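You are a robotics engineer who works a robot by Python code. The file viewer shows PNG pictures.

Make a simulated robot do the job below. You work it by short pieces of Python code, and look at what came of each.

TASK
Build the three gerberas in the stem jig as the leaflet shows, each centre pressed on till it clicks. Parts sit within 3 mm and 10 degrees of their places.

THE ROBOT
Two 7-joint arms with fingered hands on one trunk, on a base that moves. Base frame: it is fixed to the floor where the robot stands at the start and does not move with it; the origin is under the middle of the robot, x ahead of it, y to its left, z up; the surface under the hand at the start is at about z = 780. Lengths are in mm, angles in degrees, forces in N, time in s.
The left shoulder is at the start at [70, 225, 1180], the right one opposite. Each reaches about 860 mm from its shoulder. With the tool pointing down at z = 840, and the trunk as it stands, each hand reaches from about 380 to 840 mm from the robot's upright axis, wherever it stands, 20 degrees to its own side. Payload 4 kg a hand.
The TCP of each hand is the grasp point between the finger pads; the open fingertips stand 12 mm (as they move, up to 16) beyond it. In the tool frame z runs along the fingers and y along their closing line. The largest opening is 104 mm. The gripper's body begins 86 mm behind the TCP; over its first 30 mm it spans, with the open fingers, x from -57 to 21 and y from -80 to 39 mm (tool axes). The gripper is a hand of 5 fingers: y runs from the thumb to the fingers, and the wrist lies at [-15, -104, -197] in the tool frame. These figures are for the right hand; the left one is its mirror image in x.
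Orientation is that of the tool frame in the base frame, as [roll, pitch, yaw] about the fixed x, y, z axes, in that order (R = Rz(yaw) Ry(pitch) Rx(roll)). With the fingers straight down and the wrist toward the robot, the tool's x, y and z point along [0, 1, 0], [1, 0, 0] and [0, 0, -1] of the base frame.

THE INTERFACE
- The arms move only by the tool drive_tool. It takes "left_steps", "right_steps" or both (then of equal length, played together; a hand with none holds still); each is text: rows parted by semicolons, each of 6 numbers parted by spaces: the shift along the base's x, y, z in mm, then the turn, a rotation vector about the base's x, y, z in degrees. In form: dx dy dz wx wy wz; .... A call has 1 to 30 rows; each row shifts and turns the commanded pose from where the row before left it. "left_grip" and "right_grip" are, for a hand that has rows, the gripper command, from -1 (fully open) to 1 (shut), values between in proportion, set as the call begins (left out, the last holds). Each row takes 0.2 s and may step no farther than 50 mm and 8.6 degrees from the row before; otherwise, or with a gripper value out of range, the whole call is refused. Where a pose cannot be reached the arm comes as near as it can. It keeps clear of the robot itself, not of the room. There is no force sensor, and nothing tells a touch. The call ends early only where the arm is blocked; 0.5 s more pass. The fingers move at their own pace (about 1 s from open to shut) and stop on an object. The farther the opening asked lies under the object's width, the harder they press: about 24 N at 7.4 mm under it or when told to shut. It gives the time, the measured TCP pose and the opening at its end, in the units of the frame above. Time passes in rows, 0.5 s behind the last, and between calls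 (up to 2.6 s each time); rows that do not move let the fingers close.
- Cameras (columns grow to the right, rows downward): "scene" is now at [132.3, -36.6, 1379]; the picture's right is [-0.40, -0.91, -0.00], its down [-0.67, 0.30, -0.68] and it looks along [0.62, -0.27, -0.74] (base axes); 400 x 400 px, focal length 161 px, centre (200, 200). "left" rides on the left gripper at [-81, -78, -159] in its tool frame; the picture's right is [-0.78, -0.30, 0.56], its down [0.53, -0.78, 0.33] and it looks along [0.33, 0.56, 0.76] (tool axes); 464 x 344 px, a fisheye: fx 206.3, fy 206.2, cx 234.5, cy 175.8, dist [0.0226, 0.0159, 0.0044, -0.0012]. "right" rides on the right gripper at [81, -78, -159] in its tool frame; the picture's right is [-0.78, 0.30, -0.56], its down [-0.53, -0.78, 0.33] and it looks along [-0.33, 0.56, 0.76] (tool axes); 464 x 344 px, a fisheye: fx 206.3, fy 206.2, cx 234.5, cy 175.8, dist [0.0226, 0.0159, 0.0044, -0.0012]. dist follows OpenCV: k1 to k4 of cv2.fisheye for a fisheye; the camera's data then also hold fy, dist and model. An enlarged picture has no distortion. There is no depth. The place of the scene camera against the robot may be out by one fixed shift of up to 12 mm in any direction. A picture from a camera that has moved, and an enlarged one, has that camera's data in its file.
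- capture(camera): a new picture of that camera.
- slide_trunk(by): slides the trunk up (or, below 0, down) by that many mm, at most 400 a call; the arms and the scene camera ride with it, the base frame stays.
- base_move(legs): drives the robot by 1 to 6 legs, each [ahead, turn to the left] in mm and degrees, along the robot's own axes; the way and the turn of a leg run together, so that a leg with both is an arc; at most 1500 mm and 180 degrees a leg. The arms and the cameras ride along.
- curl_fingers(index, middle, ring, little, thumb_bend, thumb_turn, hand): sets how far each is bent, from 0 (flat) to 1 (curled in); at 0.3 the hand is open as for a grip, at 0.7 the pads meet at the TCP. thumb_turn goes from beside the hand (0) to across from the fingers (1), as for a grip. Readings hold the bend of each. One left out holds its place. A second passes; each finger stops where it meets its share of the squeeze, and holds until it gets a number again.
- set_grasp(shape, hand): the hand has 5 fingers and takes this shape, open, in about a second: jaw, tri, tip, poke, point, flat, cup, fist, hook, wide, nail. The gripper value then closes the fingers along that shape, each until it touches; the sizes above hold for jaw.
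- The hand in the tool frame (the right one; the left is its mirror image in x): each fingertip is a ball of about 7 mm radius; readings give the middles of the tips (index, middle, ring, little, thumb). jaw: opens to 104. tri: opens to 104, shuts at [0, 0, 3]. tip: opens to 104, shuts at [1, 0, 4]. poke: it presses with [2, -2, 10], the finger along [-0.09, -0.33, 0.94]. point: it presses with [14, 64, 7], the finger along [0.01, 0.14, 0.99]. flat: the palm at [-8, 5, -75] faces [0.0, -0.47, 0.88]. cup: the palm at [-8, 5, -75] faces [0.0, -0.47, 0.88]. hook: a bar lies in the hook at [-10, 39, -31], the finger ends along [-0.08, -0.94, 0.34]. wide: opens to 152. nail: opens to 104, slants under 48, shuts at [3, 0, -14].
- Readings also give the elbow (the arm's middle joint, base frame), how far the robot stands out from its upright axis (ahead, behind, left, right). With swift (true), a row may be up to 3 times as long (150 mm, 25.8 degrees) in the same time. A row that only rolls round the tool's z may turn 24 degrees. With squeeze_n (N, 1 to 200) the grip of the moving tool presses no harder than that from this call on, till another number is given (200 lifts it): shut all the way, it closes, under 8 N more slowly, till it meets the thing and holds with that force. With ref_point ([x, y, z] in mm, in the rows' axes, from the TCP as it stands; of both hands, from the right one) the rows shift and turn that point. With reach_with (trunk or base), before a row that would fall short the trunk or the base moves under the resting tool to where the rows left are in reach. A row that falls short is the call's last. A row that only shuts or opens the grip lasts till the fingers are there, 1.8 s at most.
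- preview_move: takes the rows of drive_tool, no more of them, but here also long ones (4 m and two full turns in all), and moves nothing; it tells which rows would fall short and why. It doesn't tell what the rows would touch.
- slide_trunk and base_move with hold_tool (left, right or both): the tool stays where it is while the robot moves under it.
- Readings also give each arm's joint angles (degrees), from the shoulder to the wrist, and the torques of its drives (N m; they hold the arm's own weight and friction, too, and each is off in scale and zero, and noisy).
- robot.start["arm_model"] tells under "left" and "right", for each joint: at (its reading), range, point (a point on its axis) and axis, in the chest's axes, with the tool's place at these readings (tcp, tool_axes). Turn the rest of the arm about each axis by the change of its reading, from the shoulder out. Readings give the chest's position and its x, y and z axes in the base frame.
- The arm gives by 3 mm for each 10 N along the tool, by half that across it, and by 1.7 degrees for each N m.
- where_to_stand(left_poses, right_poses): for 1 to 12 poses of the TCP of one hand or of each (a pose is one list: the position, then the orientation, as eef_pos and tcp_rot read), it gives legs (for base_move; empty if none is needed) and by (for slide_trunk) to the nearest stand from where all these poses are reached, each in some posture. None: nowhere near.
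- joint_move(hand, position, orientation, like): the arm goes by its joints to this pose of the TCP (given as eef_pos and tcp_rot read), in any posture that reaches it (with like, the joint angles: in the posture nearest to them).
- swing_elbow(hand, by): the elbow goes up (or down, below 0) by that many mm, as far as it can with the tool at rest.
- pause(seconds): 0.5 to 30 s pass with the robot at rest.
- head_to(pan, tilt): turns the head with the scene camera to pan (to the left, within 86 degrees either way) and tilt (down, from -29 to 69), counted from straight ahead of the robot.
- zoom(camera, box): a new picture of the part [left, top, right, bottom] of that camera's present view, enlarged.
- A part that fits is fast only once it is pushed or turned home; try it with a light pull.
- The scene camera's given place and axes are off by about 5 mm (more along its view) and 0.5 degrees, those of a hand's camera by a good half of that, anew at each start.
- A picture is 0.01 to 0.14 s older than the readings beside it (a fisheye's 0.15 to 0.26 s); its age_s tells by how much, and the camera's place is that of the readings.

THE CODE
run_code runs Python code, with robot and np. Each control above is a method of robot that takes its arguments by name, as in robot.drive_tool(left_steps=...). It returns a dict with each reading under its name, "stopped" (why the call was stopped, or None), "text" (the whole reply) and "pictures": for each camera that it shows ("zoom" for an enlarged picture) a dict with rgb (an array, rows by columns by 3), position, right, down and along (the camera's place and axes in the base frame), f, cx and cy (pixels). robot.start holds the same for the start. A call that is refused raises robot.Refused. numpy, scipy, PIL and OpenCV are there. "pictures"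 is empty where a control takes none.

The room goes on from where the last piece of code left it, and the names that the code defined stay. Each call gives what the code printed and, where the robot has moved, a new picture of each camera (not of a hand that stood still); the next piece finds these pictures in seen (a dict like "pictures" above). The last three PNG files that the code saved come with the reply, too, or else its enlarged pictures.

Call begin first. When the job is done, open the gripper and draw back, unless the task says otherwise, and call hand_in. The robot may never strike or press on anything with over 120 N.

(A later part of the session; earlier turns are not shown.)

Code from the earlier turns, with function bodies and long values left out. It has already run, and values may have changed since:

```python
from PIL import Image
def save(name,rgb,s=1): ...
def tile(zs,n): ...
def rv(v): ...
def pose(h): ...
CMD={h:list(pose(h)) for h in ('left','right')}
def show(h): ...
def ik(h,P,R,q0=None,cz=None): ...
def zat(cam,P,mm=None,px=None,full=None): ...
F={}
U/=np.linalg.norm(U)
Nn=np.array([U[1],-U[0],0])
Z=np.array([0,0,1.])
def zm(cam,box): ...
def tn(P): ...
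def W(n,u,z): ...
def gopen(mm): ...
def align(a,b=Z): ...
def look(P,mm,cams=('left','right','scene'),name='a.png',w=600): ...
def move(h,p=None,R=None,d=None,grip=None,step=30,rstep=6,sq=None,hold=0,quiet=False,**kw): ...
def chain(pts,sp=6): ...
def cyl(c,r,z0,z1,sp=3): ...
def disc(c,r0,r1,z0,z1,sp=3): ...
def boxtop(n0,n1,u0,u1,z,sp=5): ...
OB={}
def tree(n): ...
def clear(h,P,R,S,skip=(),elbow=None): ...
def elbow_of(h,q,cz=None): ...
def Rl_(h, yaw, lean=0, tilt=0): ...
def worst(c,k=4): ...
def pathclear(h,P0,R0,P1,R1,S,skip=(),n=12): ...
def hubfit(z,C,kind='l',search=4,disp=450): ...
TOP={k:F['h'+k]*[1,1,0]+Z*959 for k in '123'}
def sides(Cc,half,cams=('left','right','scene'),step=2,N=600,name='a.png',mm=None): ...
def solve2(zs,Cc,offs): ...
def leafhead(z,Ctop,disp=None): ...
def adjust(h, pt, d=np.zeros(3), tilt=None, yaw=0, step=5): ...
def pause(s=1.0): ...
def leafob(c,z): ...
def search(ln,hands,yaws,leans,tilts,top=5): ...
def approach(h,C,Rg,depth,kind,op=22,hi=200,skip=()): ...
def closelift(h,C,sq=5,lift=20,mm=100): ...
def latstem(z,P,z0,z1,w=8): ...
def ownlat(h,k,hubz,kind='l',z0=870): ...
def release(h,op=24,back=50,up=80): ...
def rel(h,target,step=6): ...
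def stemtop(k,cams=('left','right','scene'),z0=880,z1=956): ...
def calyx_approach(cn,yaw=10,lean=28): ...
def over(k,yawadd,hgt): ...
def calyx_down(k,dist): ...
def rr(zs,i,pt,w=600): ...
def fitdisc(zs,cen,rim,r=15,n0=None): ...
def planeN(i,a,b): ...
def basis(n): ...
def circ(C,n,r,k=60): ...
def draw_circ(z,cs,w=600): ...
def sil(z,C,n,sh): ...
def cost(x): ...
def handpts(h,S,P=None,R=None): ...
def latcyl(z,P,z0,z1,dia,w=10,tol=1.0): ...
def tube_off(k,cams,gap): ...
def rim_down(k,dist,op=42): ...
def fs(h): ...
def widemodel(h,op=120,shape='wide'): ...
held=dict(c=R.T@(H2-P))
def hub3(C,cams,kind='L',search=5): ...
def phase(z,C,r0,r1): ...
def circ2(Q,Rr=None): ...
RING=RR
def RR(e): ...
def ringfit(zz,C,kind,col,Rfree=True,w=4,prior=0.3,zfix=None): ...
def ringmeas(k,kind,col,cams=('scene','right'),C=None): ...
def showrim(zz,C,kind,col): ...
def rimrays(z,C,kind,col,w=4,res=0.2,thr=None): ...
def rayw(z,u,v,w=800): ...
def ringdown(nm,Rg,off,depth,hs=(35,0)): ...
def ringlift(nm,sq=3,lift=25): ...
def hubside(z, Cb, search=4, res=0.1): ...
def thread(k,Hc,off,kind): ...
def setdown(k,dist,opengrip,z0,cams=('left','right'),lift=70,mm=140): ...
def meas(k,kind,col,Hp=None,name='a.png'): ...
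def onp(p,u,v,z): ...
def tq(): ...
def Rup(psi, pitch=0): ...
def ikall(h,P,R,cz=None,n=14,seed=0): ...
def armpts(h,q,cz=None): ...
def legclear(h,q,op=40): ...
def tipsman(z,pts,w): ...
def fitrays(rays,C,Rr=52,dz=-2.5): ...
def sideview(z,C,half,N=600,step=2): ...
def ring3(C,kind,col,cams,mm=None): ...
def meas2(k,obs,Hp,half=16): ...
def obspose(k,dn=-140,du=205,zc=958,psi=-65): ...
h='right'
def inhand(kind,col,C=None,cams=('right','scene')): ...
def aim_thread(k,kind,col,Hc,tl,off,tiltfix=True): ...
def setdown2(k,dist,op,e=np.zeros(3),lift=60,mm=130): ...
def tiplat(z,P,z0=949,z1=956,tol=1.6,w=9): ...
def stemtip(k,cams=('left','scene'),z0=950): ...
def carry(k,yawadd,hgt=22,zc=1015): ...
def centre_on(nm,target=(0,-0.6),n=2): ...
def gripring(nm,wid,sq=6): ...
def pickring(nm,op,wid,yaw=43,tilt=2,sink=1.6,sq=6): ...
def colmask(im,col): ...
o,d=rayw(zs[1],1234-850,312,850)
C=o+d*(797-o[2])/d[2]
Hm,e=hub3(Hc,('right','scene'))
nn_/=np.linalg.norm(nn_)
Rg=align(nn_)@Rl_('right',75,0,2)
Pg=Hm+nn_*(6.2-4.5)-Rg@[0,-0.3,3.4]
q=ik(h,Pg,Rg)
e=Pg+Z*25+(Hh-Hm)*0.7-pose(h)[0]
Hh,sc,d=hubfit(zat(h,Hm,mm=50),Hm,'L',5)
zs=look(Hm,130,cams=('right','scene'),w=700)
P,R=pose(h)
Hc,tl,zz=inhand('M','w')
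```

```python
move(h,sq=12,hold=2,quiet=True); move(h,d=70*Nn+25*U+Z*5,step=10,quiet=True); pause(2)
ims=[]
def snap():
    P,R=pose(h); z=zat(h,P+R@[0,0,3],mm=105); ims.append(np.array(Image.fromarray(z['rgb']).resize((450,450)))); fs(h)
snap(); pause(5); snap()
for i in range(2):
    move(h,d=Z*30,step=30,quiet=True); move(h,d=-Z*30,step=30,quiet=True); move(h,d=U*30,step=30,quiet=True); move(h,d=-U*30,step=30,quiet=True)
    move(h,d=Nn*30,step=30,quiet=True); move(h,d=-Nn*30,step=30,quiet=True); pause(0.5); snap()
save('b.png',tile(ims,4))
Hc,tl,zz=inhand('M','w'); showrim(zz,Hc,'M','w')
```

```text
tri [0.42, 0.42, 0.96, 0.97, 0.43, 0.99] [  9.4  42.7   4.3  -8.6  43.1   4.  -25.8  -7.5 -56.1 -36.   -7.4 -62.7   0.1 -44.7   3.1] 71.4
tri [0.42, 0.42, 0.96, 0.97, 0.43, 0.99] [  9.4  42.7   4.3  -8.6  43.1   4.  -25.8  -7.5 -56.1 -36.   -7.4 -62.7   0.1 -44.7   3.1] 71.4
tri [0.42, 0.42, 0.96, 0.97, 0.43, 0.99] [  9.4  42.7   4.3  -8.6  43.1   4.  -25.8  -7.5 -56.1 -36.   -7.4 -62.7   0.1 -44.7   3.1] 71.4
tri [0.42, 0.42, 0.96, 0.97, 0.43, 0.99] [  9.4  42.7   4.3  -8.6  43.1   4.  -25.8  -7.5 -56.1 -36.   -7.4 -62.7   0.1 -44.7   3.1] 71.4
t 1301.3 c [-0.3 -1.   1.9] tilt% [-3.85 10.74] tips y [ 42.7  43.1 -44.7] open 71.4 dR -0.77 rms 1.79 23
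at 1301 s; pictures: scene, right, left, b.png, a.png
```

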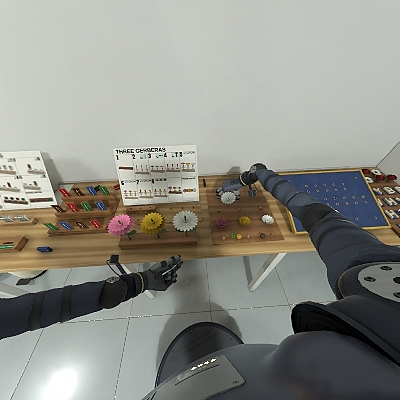

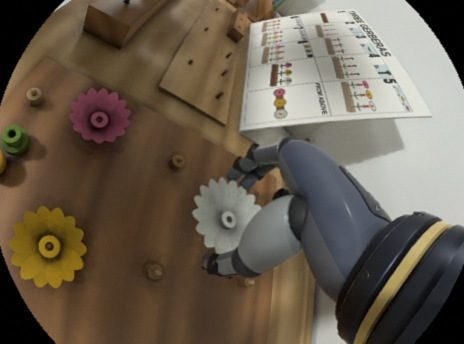

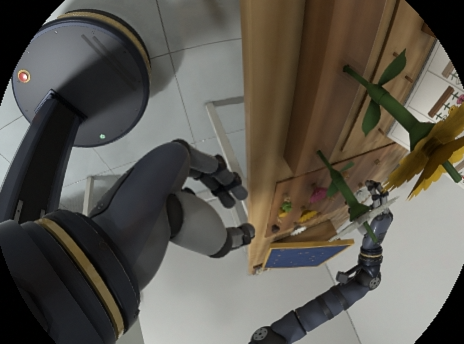

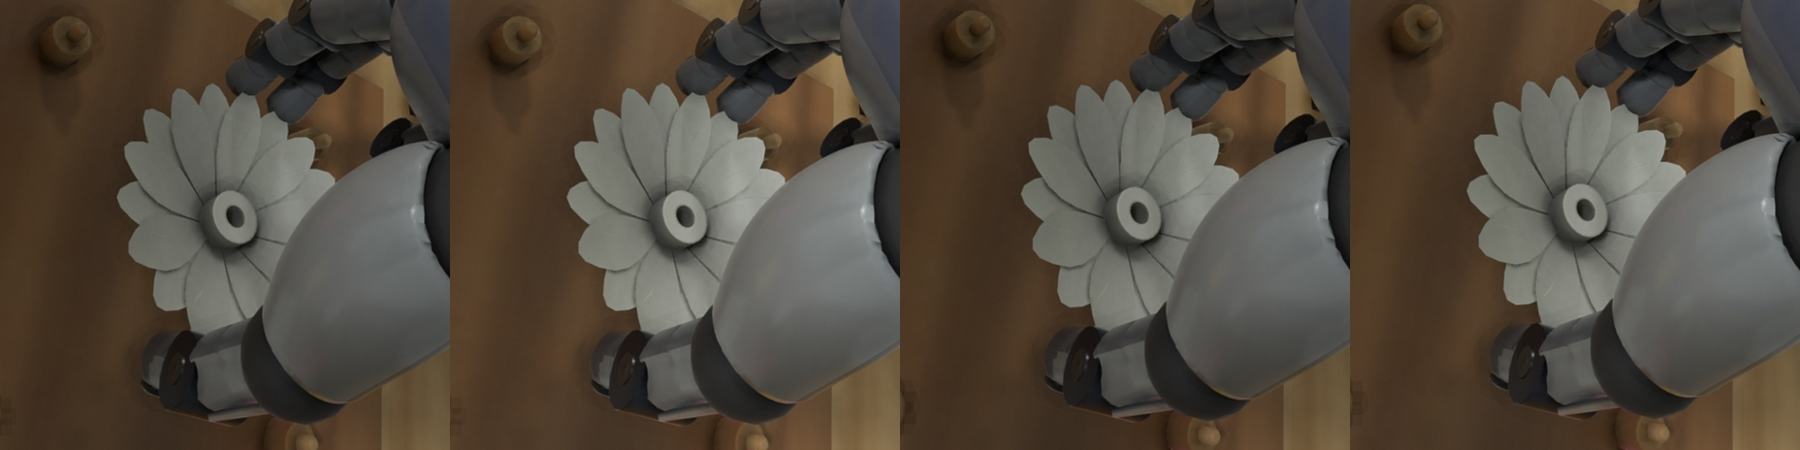

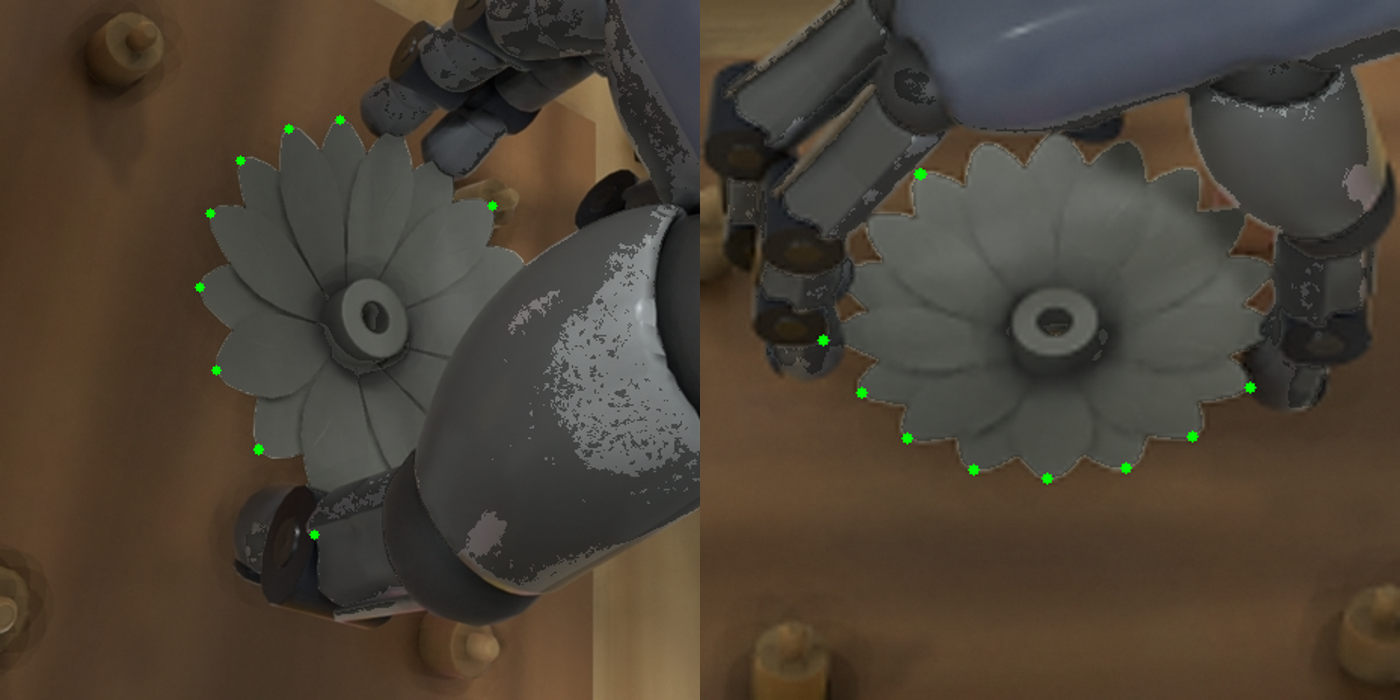

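```python
def phase_of(z,C,kind,col):
    Q=rimrays(z,C,kind,col); a=np.degrees(np.arctan2((Q-C)@U,(Q-C)@Nn))-90; n_=RING[kind][2]
    v=np.exp(1j*np.radians(a*n_)).mean(); return round(np.degrees(np.angle(v))/n_,1),round(abs(v),2),len(Q)
print('ref',[phase_of(zat('scene',F[nm],mm=80),F[nm],'S',nm[1]) for nm in ('Sp','Sy')])
P,R=pose(h); held['c']=np.array([-1.2,-1,2.6])
adjust(h,P+R@held['c'],d=Z*10,tilt=(-4.5*Nn+10.5*U)/100)
Hc,tl,zz=inhand('M','w'); ph=[phase_of(z,Hc,'M','w') for z in zz.values()]; print(ph)
yawadd=-ph[0][0]-40 if ph[0][0]<0 else -ph[0][0]-20; print(yawadd)
move(h,R=rv([0,0,yawadd])@CMD[h][1],rstep=3,quiet=True); pause(0.5)
Hc,tl,zz=inhand('M','w'); showrim(zz,Hc,'M','w')
```

```text
ref [(np.float64(-4.8), np.float64(1.0), 19), (np.float64(0.4), np.float64(0.91), 18)]
t 1303.9 c [-3.3 -2.6  1.2] tilt% [-0.57  3.09] tips y [ 42.7  43.1 -44.7] open 71.4 dR 0.83 rms 0.84 23
[(np.float64(0.2), np.float64(0.52), 12), (np.float64(-0.1), np.float64(0.82), 17)]
-20.2
t 1306.3 c [-4.4 -2.2  1.5] tilt% [-2.38  6.4 ] tips y [ 42.7  43.1 -44.7] open 71.4 dR -0.14 rms 0.65 23
at 1306 s; pictures: scene, right, a.png
```

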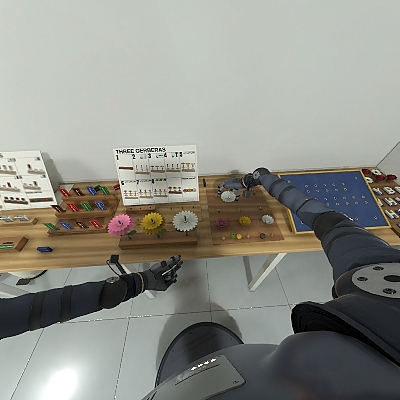

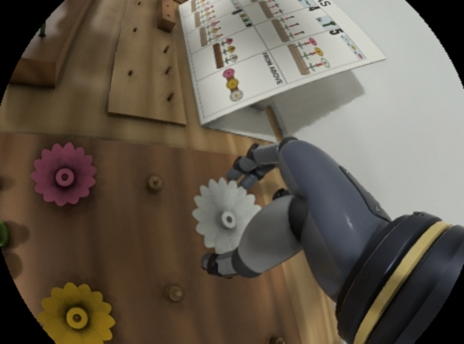

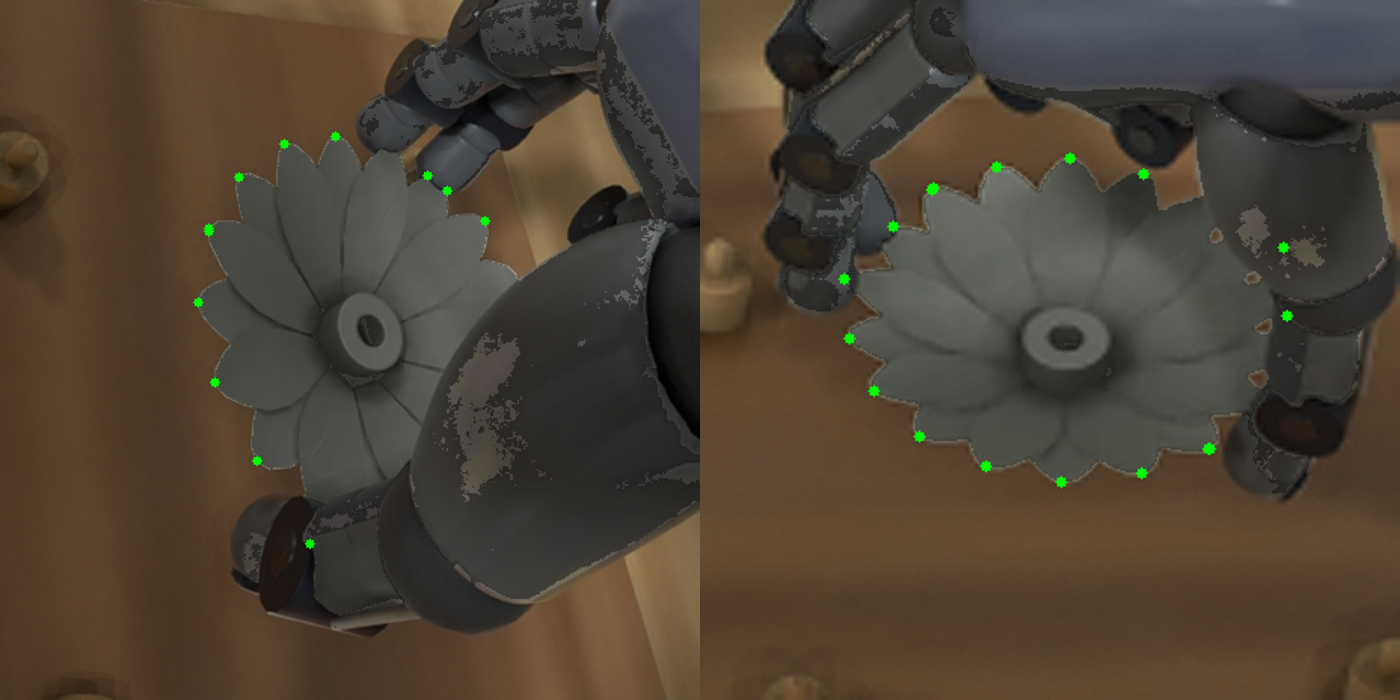

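```python
held['c']=np.array([-3,-1.8,1.8])
move(h,W(690,-130,CMD[h][0][2]+30),step=10,quiet=True); move(h,W(660,-100,1005),step=12,quiet=True); pause(0.5)
P,R=pose(h); Hh,sc,d=hubfit(zat(h,P+R@held['c'],mm=50),P+R@held['c'],'L',5); print(sc)
if sc>0.17:
    move(h,TOP['3']+Z*45-CMD[h][1]@held['c'],step=12,quiet=True); pause(0.5); rel(h,TOP['3']+Z*22-CMD[h][1]@held['c']); show(h); fs(h)
    Hc,off=meas2('3','left',pose(h)[0]+pose(h)[1]@held['c'])
    zs=look(Hc,120,name='b.png')
```

```text
0.2603417634963989
right miss [ 0.62  1.   -0.13]
right t 1317.4 pos [ 515.4 -129.3  982.7] err [ 0.44 -1.15 -1.75] rerr [ 0.13 -0.08  0.13] open 71.4 q [ 38.  43. -44. 120.  42. -70.  20.]
tri [0.42, 0.42, 0.96, 0.97, 0.43, 0.99] [  9.4  42.7   4.3  -8.6  43.1   4.  -25.8  -7.5 -56.1 -36.   -7.4 -62.7   0.1 -44.7   3.1] 71.4
side: hub -1.35 stem 0.03 gap 12.9 tilt -2.5 | scene hub 0.70 sc 0.18 off [ 2.05 -0.48] scene hub [ 1.05 -0.59 21.92]
at 1317 s; pictures: scene, right, left, a.png, b.png
```

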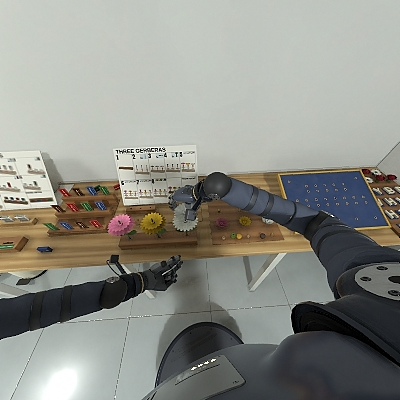

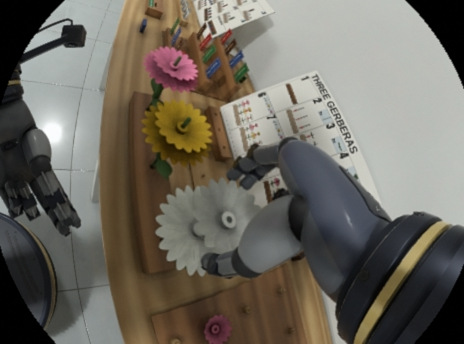

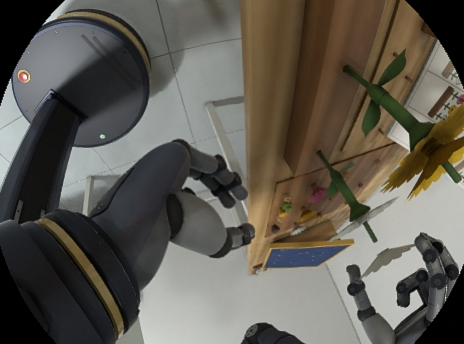

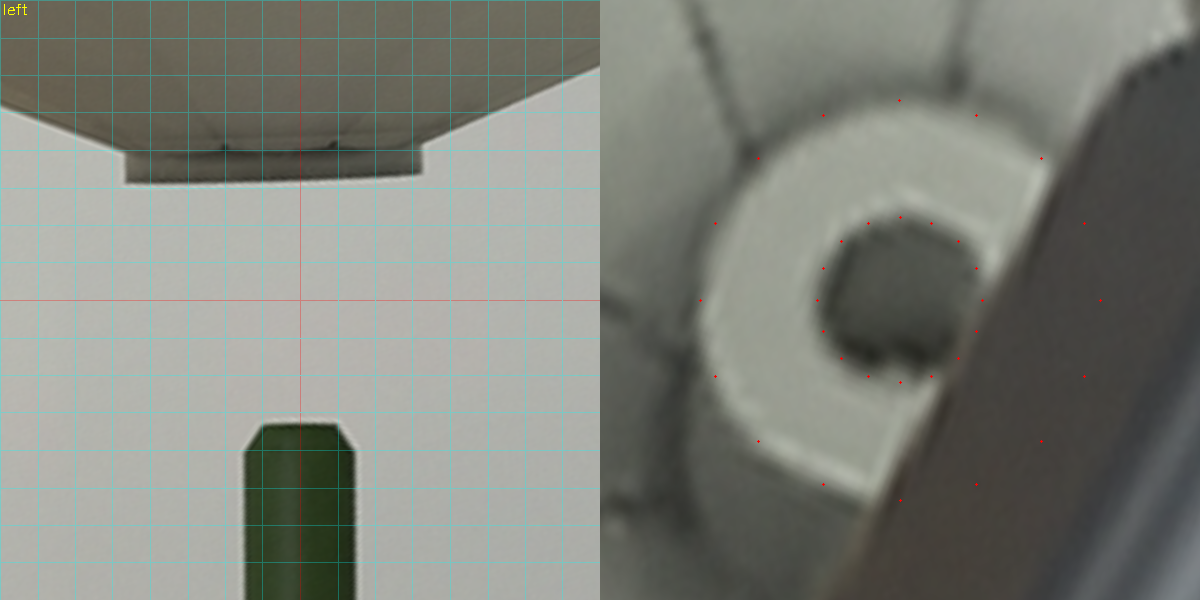

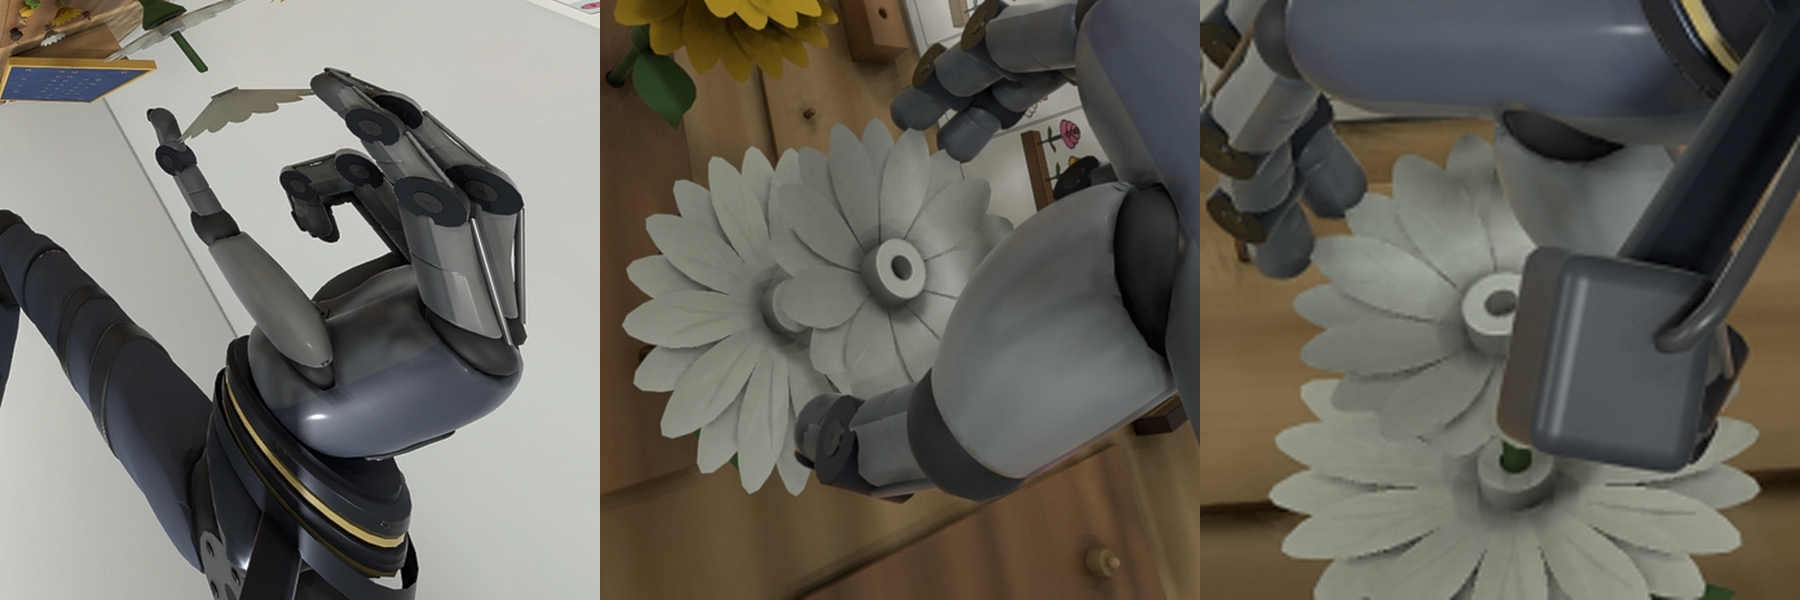

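```python
off=2.4*Nn-0.95*U
adjust(h,TOP['3']+off+Z*12.9,d=-off-Z*7.9,tilt=(-1.5*Nn+7.0*U)/100)
Hc,off=meas2('3','left',TOP['3']+Z*14)
zs=look(Hc,110,name='b.png')
```

```text
side: hub 0.05 stem 0.03 gap 5.6 tilt 0.0 | scene hub 0.83 sc 0.28 off [ 0.54 -0.78] scene hub [-0.98 -0.95 14.65]
at 1319 s; pictures: scene, right, a.png, b.png
```

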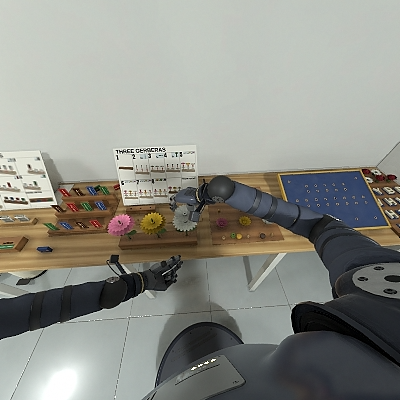

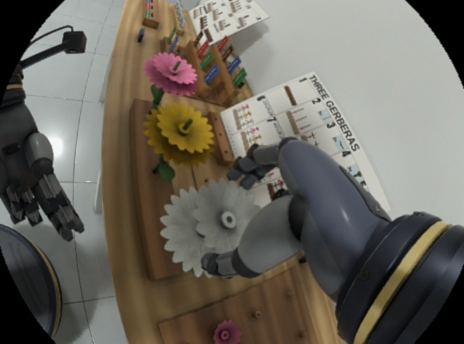

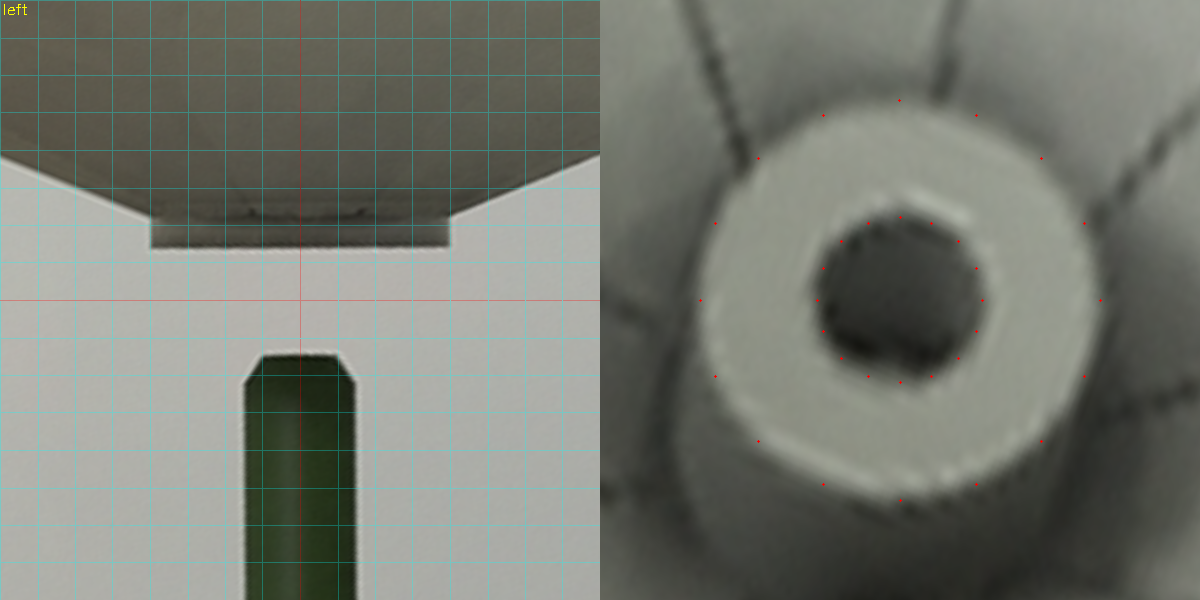

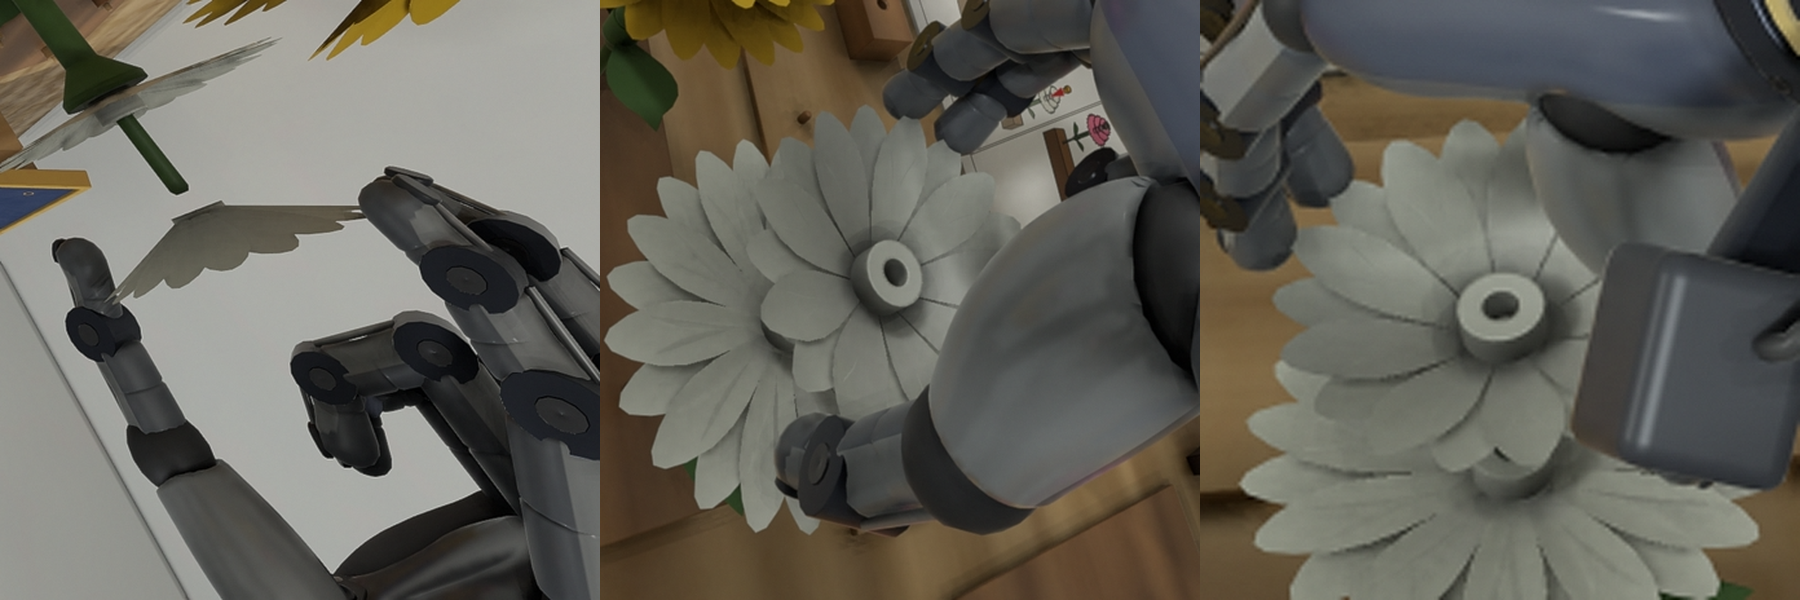

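```python
tq(); move(h,d=-off*0.7-Z*3,step=2,quiet=True); move(h,d=-Z*10,step=2,quiet=True); pause(0.6); tq(); fs(h)
zs=look(TOP['3'],115,name='b.png'); zs=sides(TOP['3']-Z*10,55,cams=('left',),step=5,N=800,name='c.png')
```

```text
[10.29  2.53  4.35  5.67 -0.15  0.9   0.09] [ 512.2 -130.6  976.4] [  9.4  42.7   4.3   0.1 -44.7   3.1]
[ 9.64  2.89  4.16  6.37 -0.16  0.91  0.03] [ 513.  -128.4  962.7] [  9.4  42.7   4.3   0.1 -44.7   3.1]
tri [0.42, 0.42, 0.96, 0.97, 0.43, 0.99] [  9.4  42.7   4.3  -8.6  43.1   4.  -25.8  -7.5 -56.1 -36.   -7.4 -62.7   0.1 -44.7   3.1] 71.4
left ex [-0.81 -0.59] elev 2 dist 264
at 1322 s; pictures: scene, right, b.png, c.png
```

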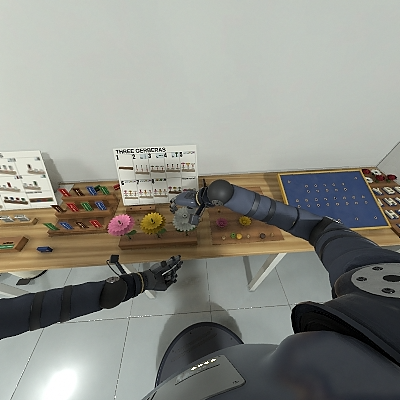

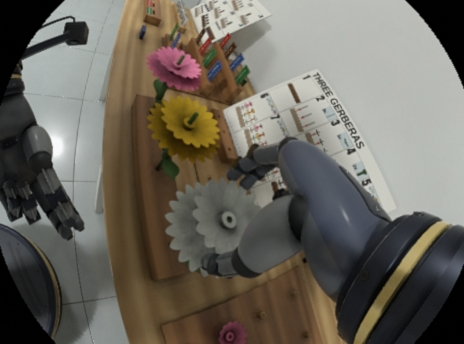

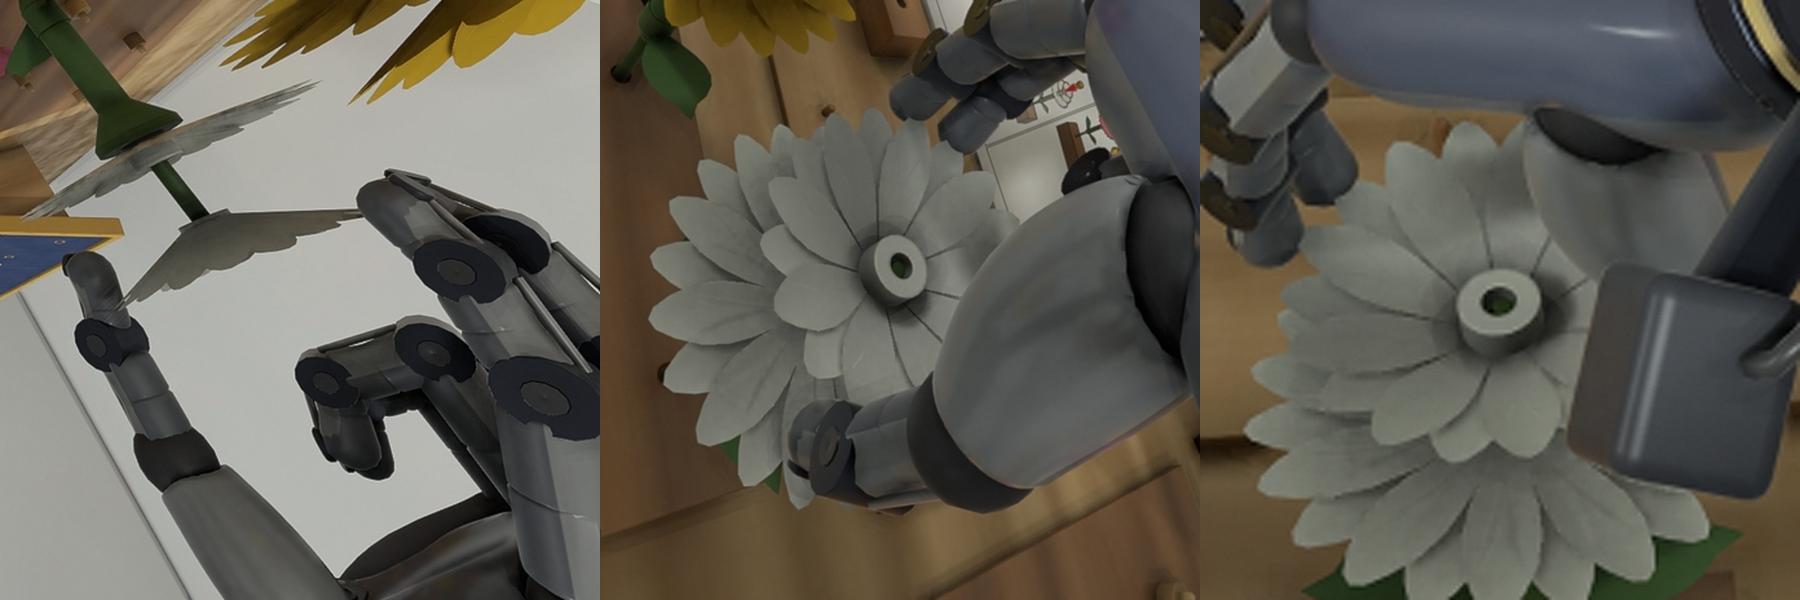

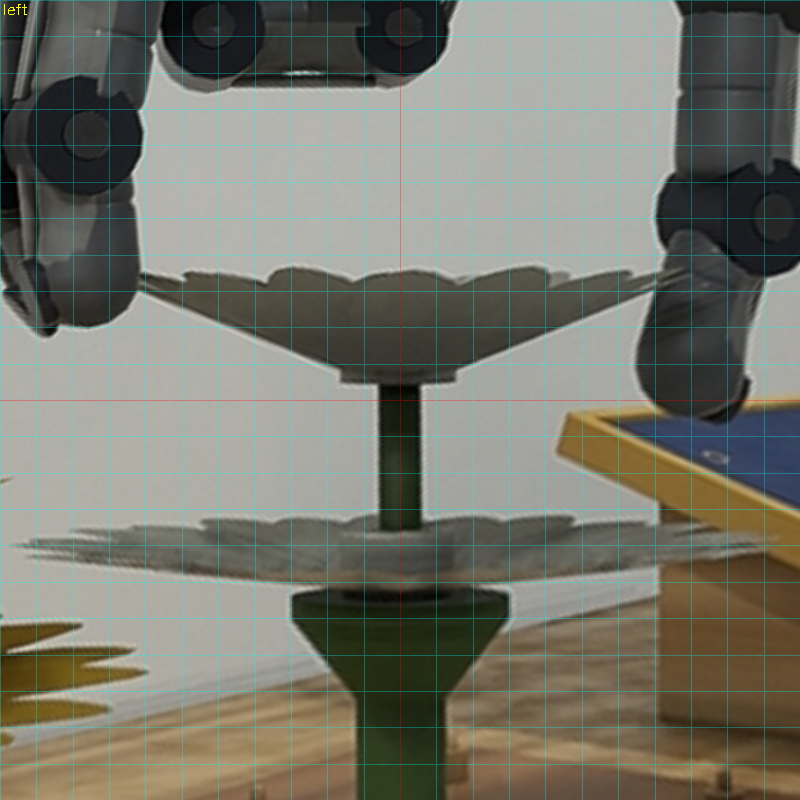

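```python
setdown2('3',14,98,e=-1.0*Nn+1.0*U)
OB['M3']=disc(F['h3'],8,41,934,947)
```

```text
[ 9.62  2.51  4.12  6.49 -0.16  0.9   0.06] [ 513.3 -129.6  948.2] [  9.4  42.7   4.3   0.1 -44.7   3.1]
tri [0.33, 0.33, 0.95, 0.96, 0.33, 0.98] [  8.6  54.    3.1  -8.8  55.9   3.4 -24.3  -6.7 -54.7 -35.7  -8.4 -62.5  -0.4 -57.4   1.6] 96.6
at 1330 s; pictures: scene, right, left, b.png, a.png
```

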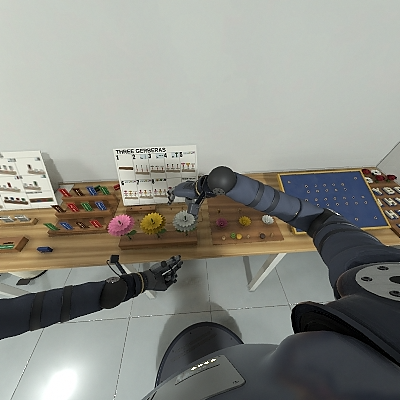

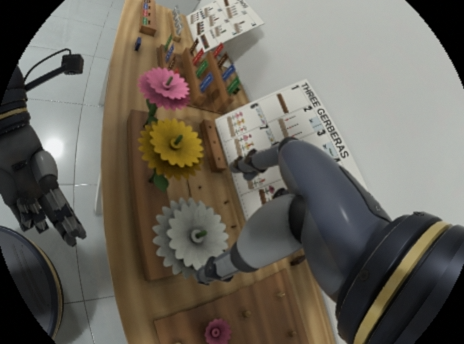

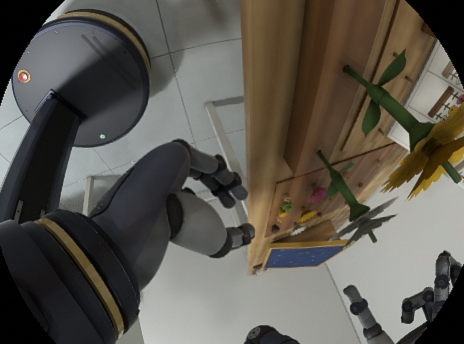

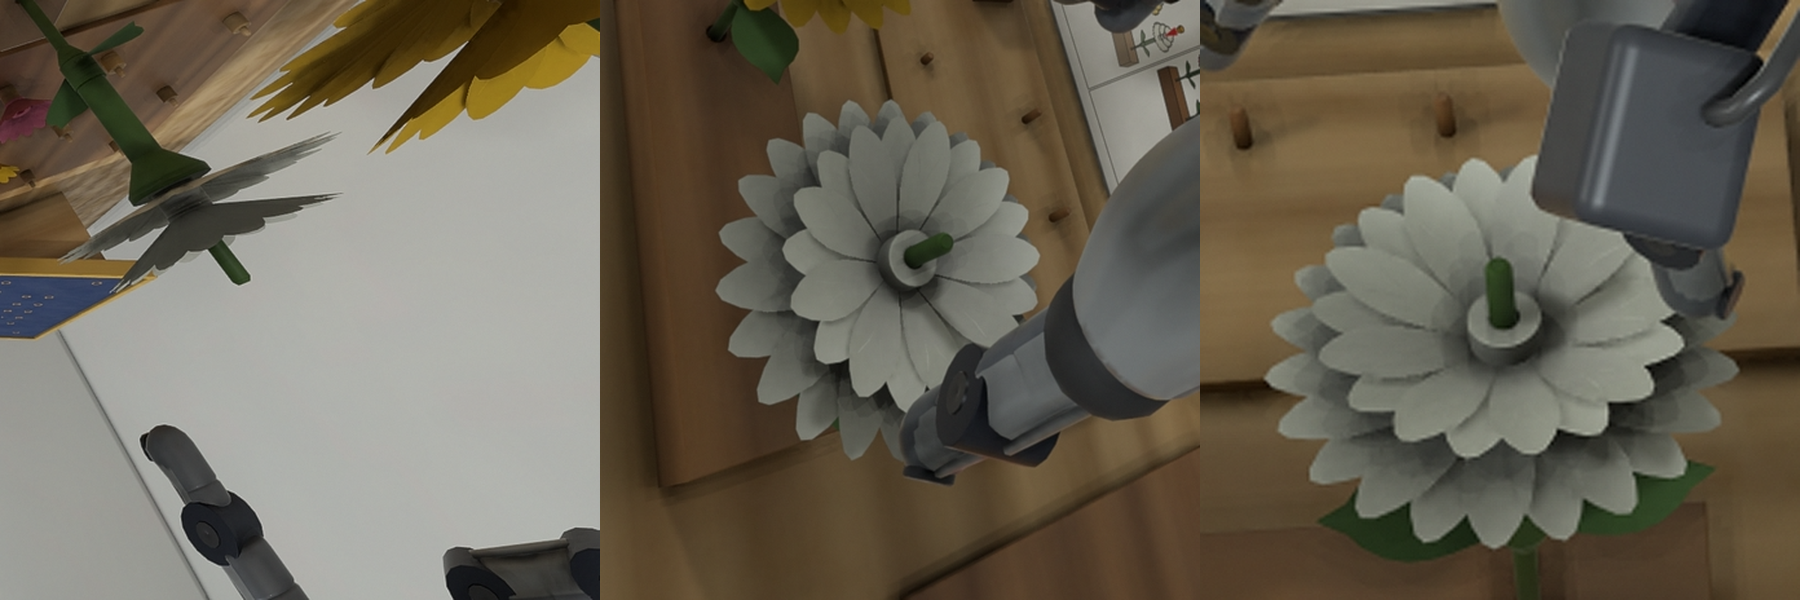

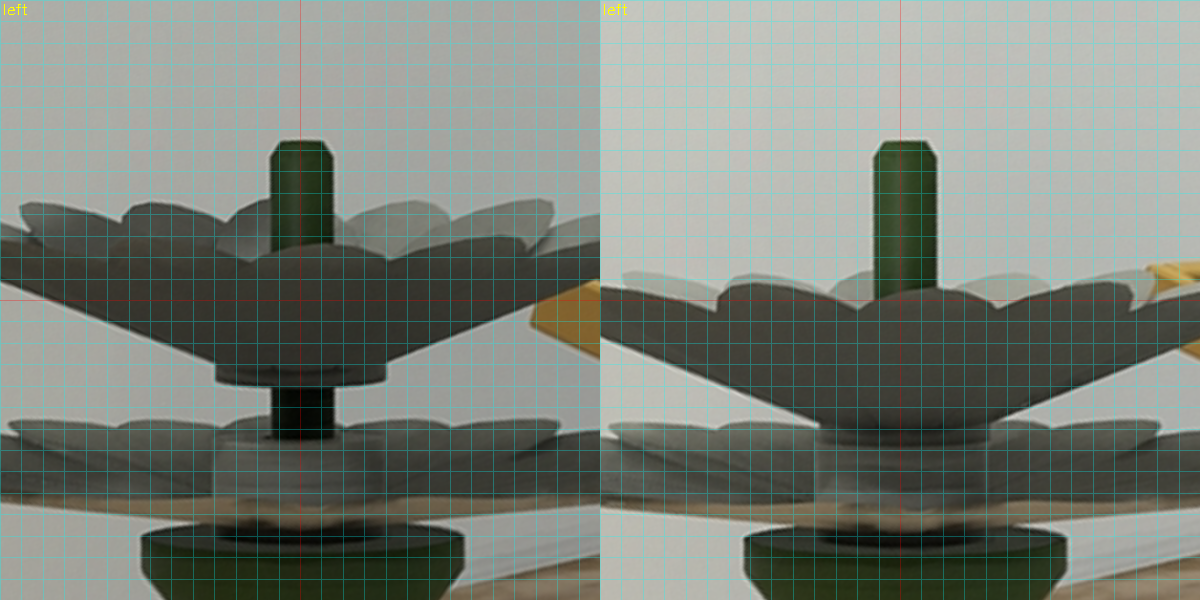

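```python
P,R=obspose('1',psi=-58); move('left',P,R,step=20,rstep=4)
Hc,tl=pickring('Sp',70,46,yaw=43,tilt=0.5,sink=3.0,sq=8)
stemtip('1',z0=951)
```

```text
left t 1332.8 pos [492.4 177.  878.4] err [ 1.7   1.33 -1.6 ] rerr [-0.04  0.2  -0.06] open 21.4 q [  79.   56. -128.   90.   -4.   30. -121.]
right t 1337.1 pos [ 509.9 -309.3  886.7] err [-0.47 -2.05 -1.09] rerr [ 0.08 -0.18 -0.16] open 69.2 q [ 20.  61. -36. 106.  54. -50.  11.]
hub in own cam [ 0.73 -0.1   0.  ] 0.3
corr [0.63 1.18 1.89]
corr [-0.08 -0.36  0.69]
miss [ 1.72 -0.47 -0.59]
[ 8.18  5.77  4.51  6.01 -0.01  0.8   0.08] [ 511.8 -308.3  817.5] [  9.3  42.    4.4   0.3 -43.2   2.6]
hub in tool [ 2.5 -1.   9.7] 0.29
hub in tool [-1.2  0.2 11.2] 0.29
t 1346.4 c [-1.4 -0.2 10.8] tilt% [-2.52 -4.62] tips y [ 29.8  29.9 -33. ] open 47.8 dR 0.82 rms 0.70 27
t 1350.3 c [ 1.1 -1.3  8.4] tilt% [-7.65 -4.9 ] tips y [ 30.4  29.9 -33.3] open 47.4 dR 0.21 rms 0.51 31
t 1354.3 c [ 1.5 -0.8  8.6] tilt% [-6.88 -4.1 ] tips y [ 30.4  30.5 -32.9] open 47.4 dR -0.12 rms 0.61 28
t 1358.3 c [ 1.6 -0.8  7.8] tilt% [-4.07 -6.27] tips y [ 30.4  30.5 -32.9] open 47.2 dR -0.01 rms 0.48 24
left -0.9750000000000377 10; scene 1.649999999999996 10; top-hole [ 1.69 -0.77]
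at 1358 s; pictures: scene, right, left, a.png
```

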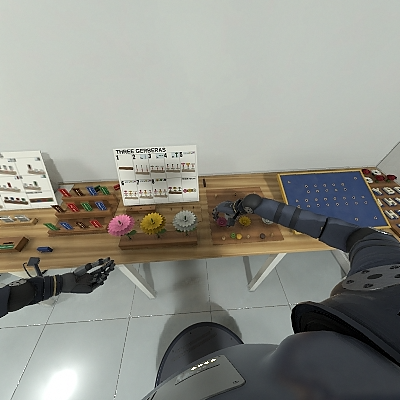

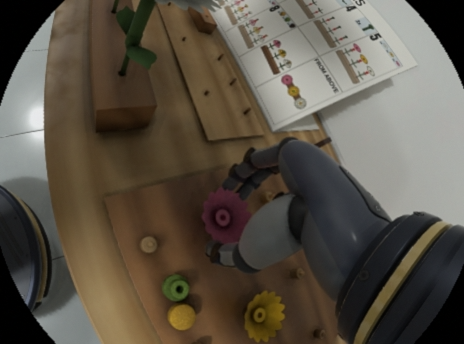

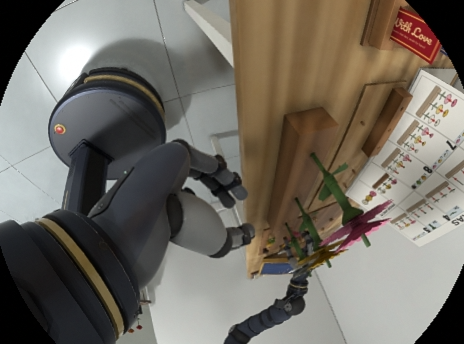

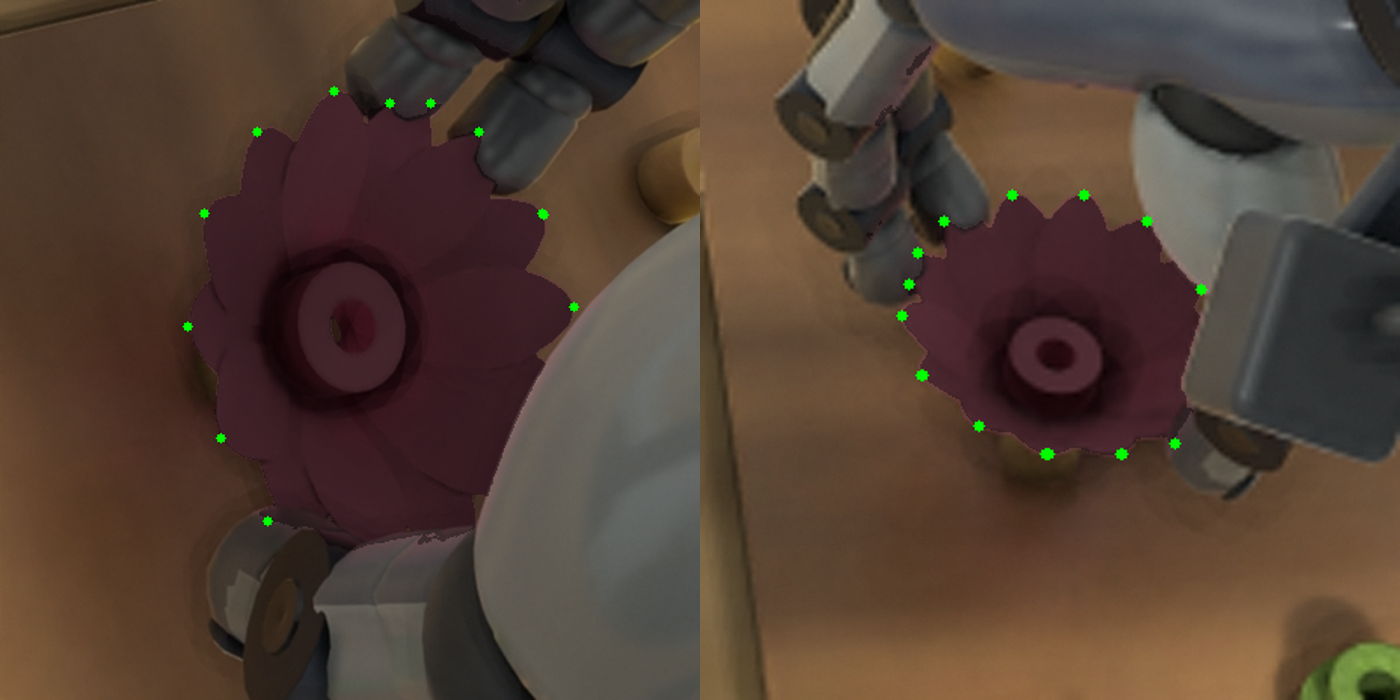

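```python
def shaketest(kind,col,n=2):
    ims=[]
    def snap():
        z=zm(h,[150,130,300,280]); ims.append(np.array(Image.fromarray(z['rgb']).resize((450,450)))); fs(h)
    snap(); pause(5); snap()
    for i in range(n):
        for d in (Z,U,Nn): move(h,d=d*25,step=25,quiet=True); move(h,d=-d*25,step=25,quiet=True)
        pause(0.5); snap()
    save('b.png',tile(ims,len(ims)))
    Hc,tl,zz=inhand(kind,col); showrim(zz,Hc,kind,col); P,R=pose(h); held['c']=R.T@(Hc-P); return Hc,tl
OB.pop('Sp',None)
move(h,d=Z*14,step=3,quiet=True); move(h,W(730,-165,CMD[h][0][2]),step=12,quiet=True); pause(1)
Hc,tl=shaketest('S','p')
```

```text
tri [0.52, 0.52, 1.0, 1.0, 0.51, 1.0] [  8.2  30.4   4.   -8.2  30.5   4.6 -24.5  -6.3 -61.1 -35.7  -7.1 -68.5   1.1 -32.9   2.8] 47.2
tri [0.52, 0.52, 1.0, 1.0, 0.51, 1.0] [  8.2  30.4   4.   -8.2  30.5   4.6 -24.5  -6.3 -61.1 -35.7  -7.1 -68.5   1.1 -32.9   2.8] 47.2
tri [0.52, 0.52, 1.0, 1.0, 0.51, 1.0] [  8.2  30.4   4.   -8.2  30.5   4.6 -24.5  -6.3 -61.1 -35.7  -7.1 -68.5   1.1 -32.9   2.8] 47.2
tri [0.52, 0.52, 0.99, 1.0, 0.51, 1.0] [  8.6  30.3   4.3  -9.   30.2   4.5 -25.   -5.7 -61.4 -35.9  -7.  -67.2   1.1 -32.9   2.8] 47.2
t 1380.1 c [-0.2 -2.1  7.8] tilt% [-3.4  -0.69] tips y [ 30.3  30.2 -32.9] open 47.2 dR 0.44 rms 0.67 22
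at 1380 s; pictures: scene, right, left, b.png, a.png
```

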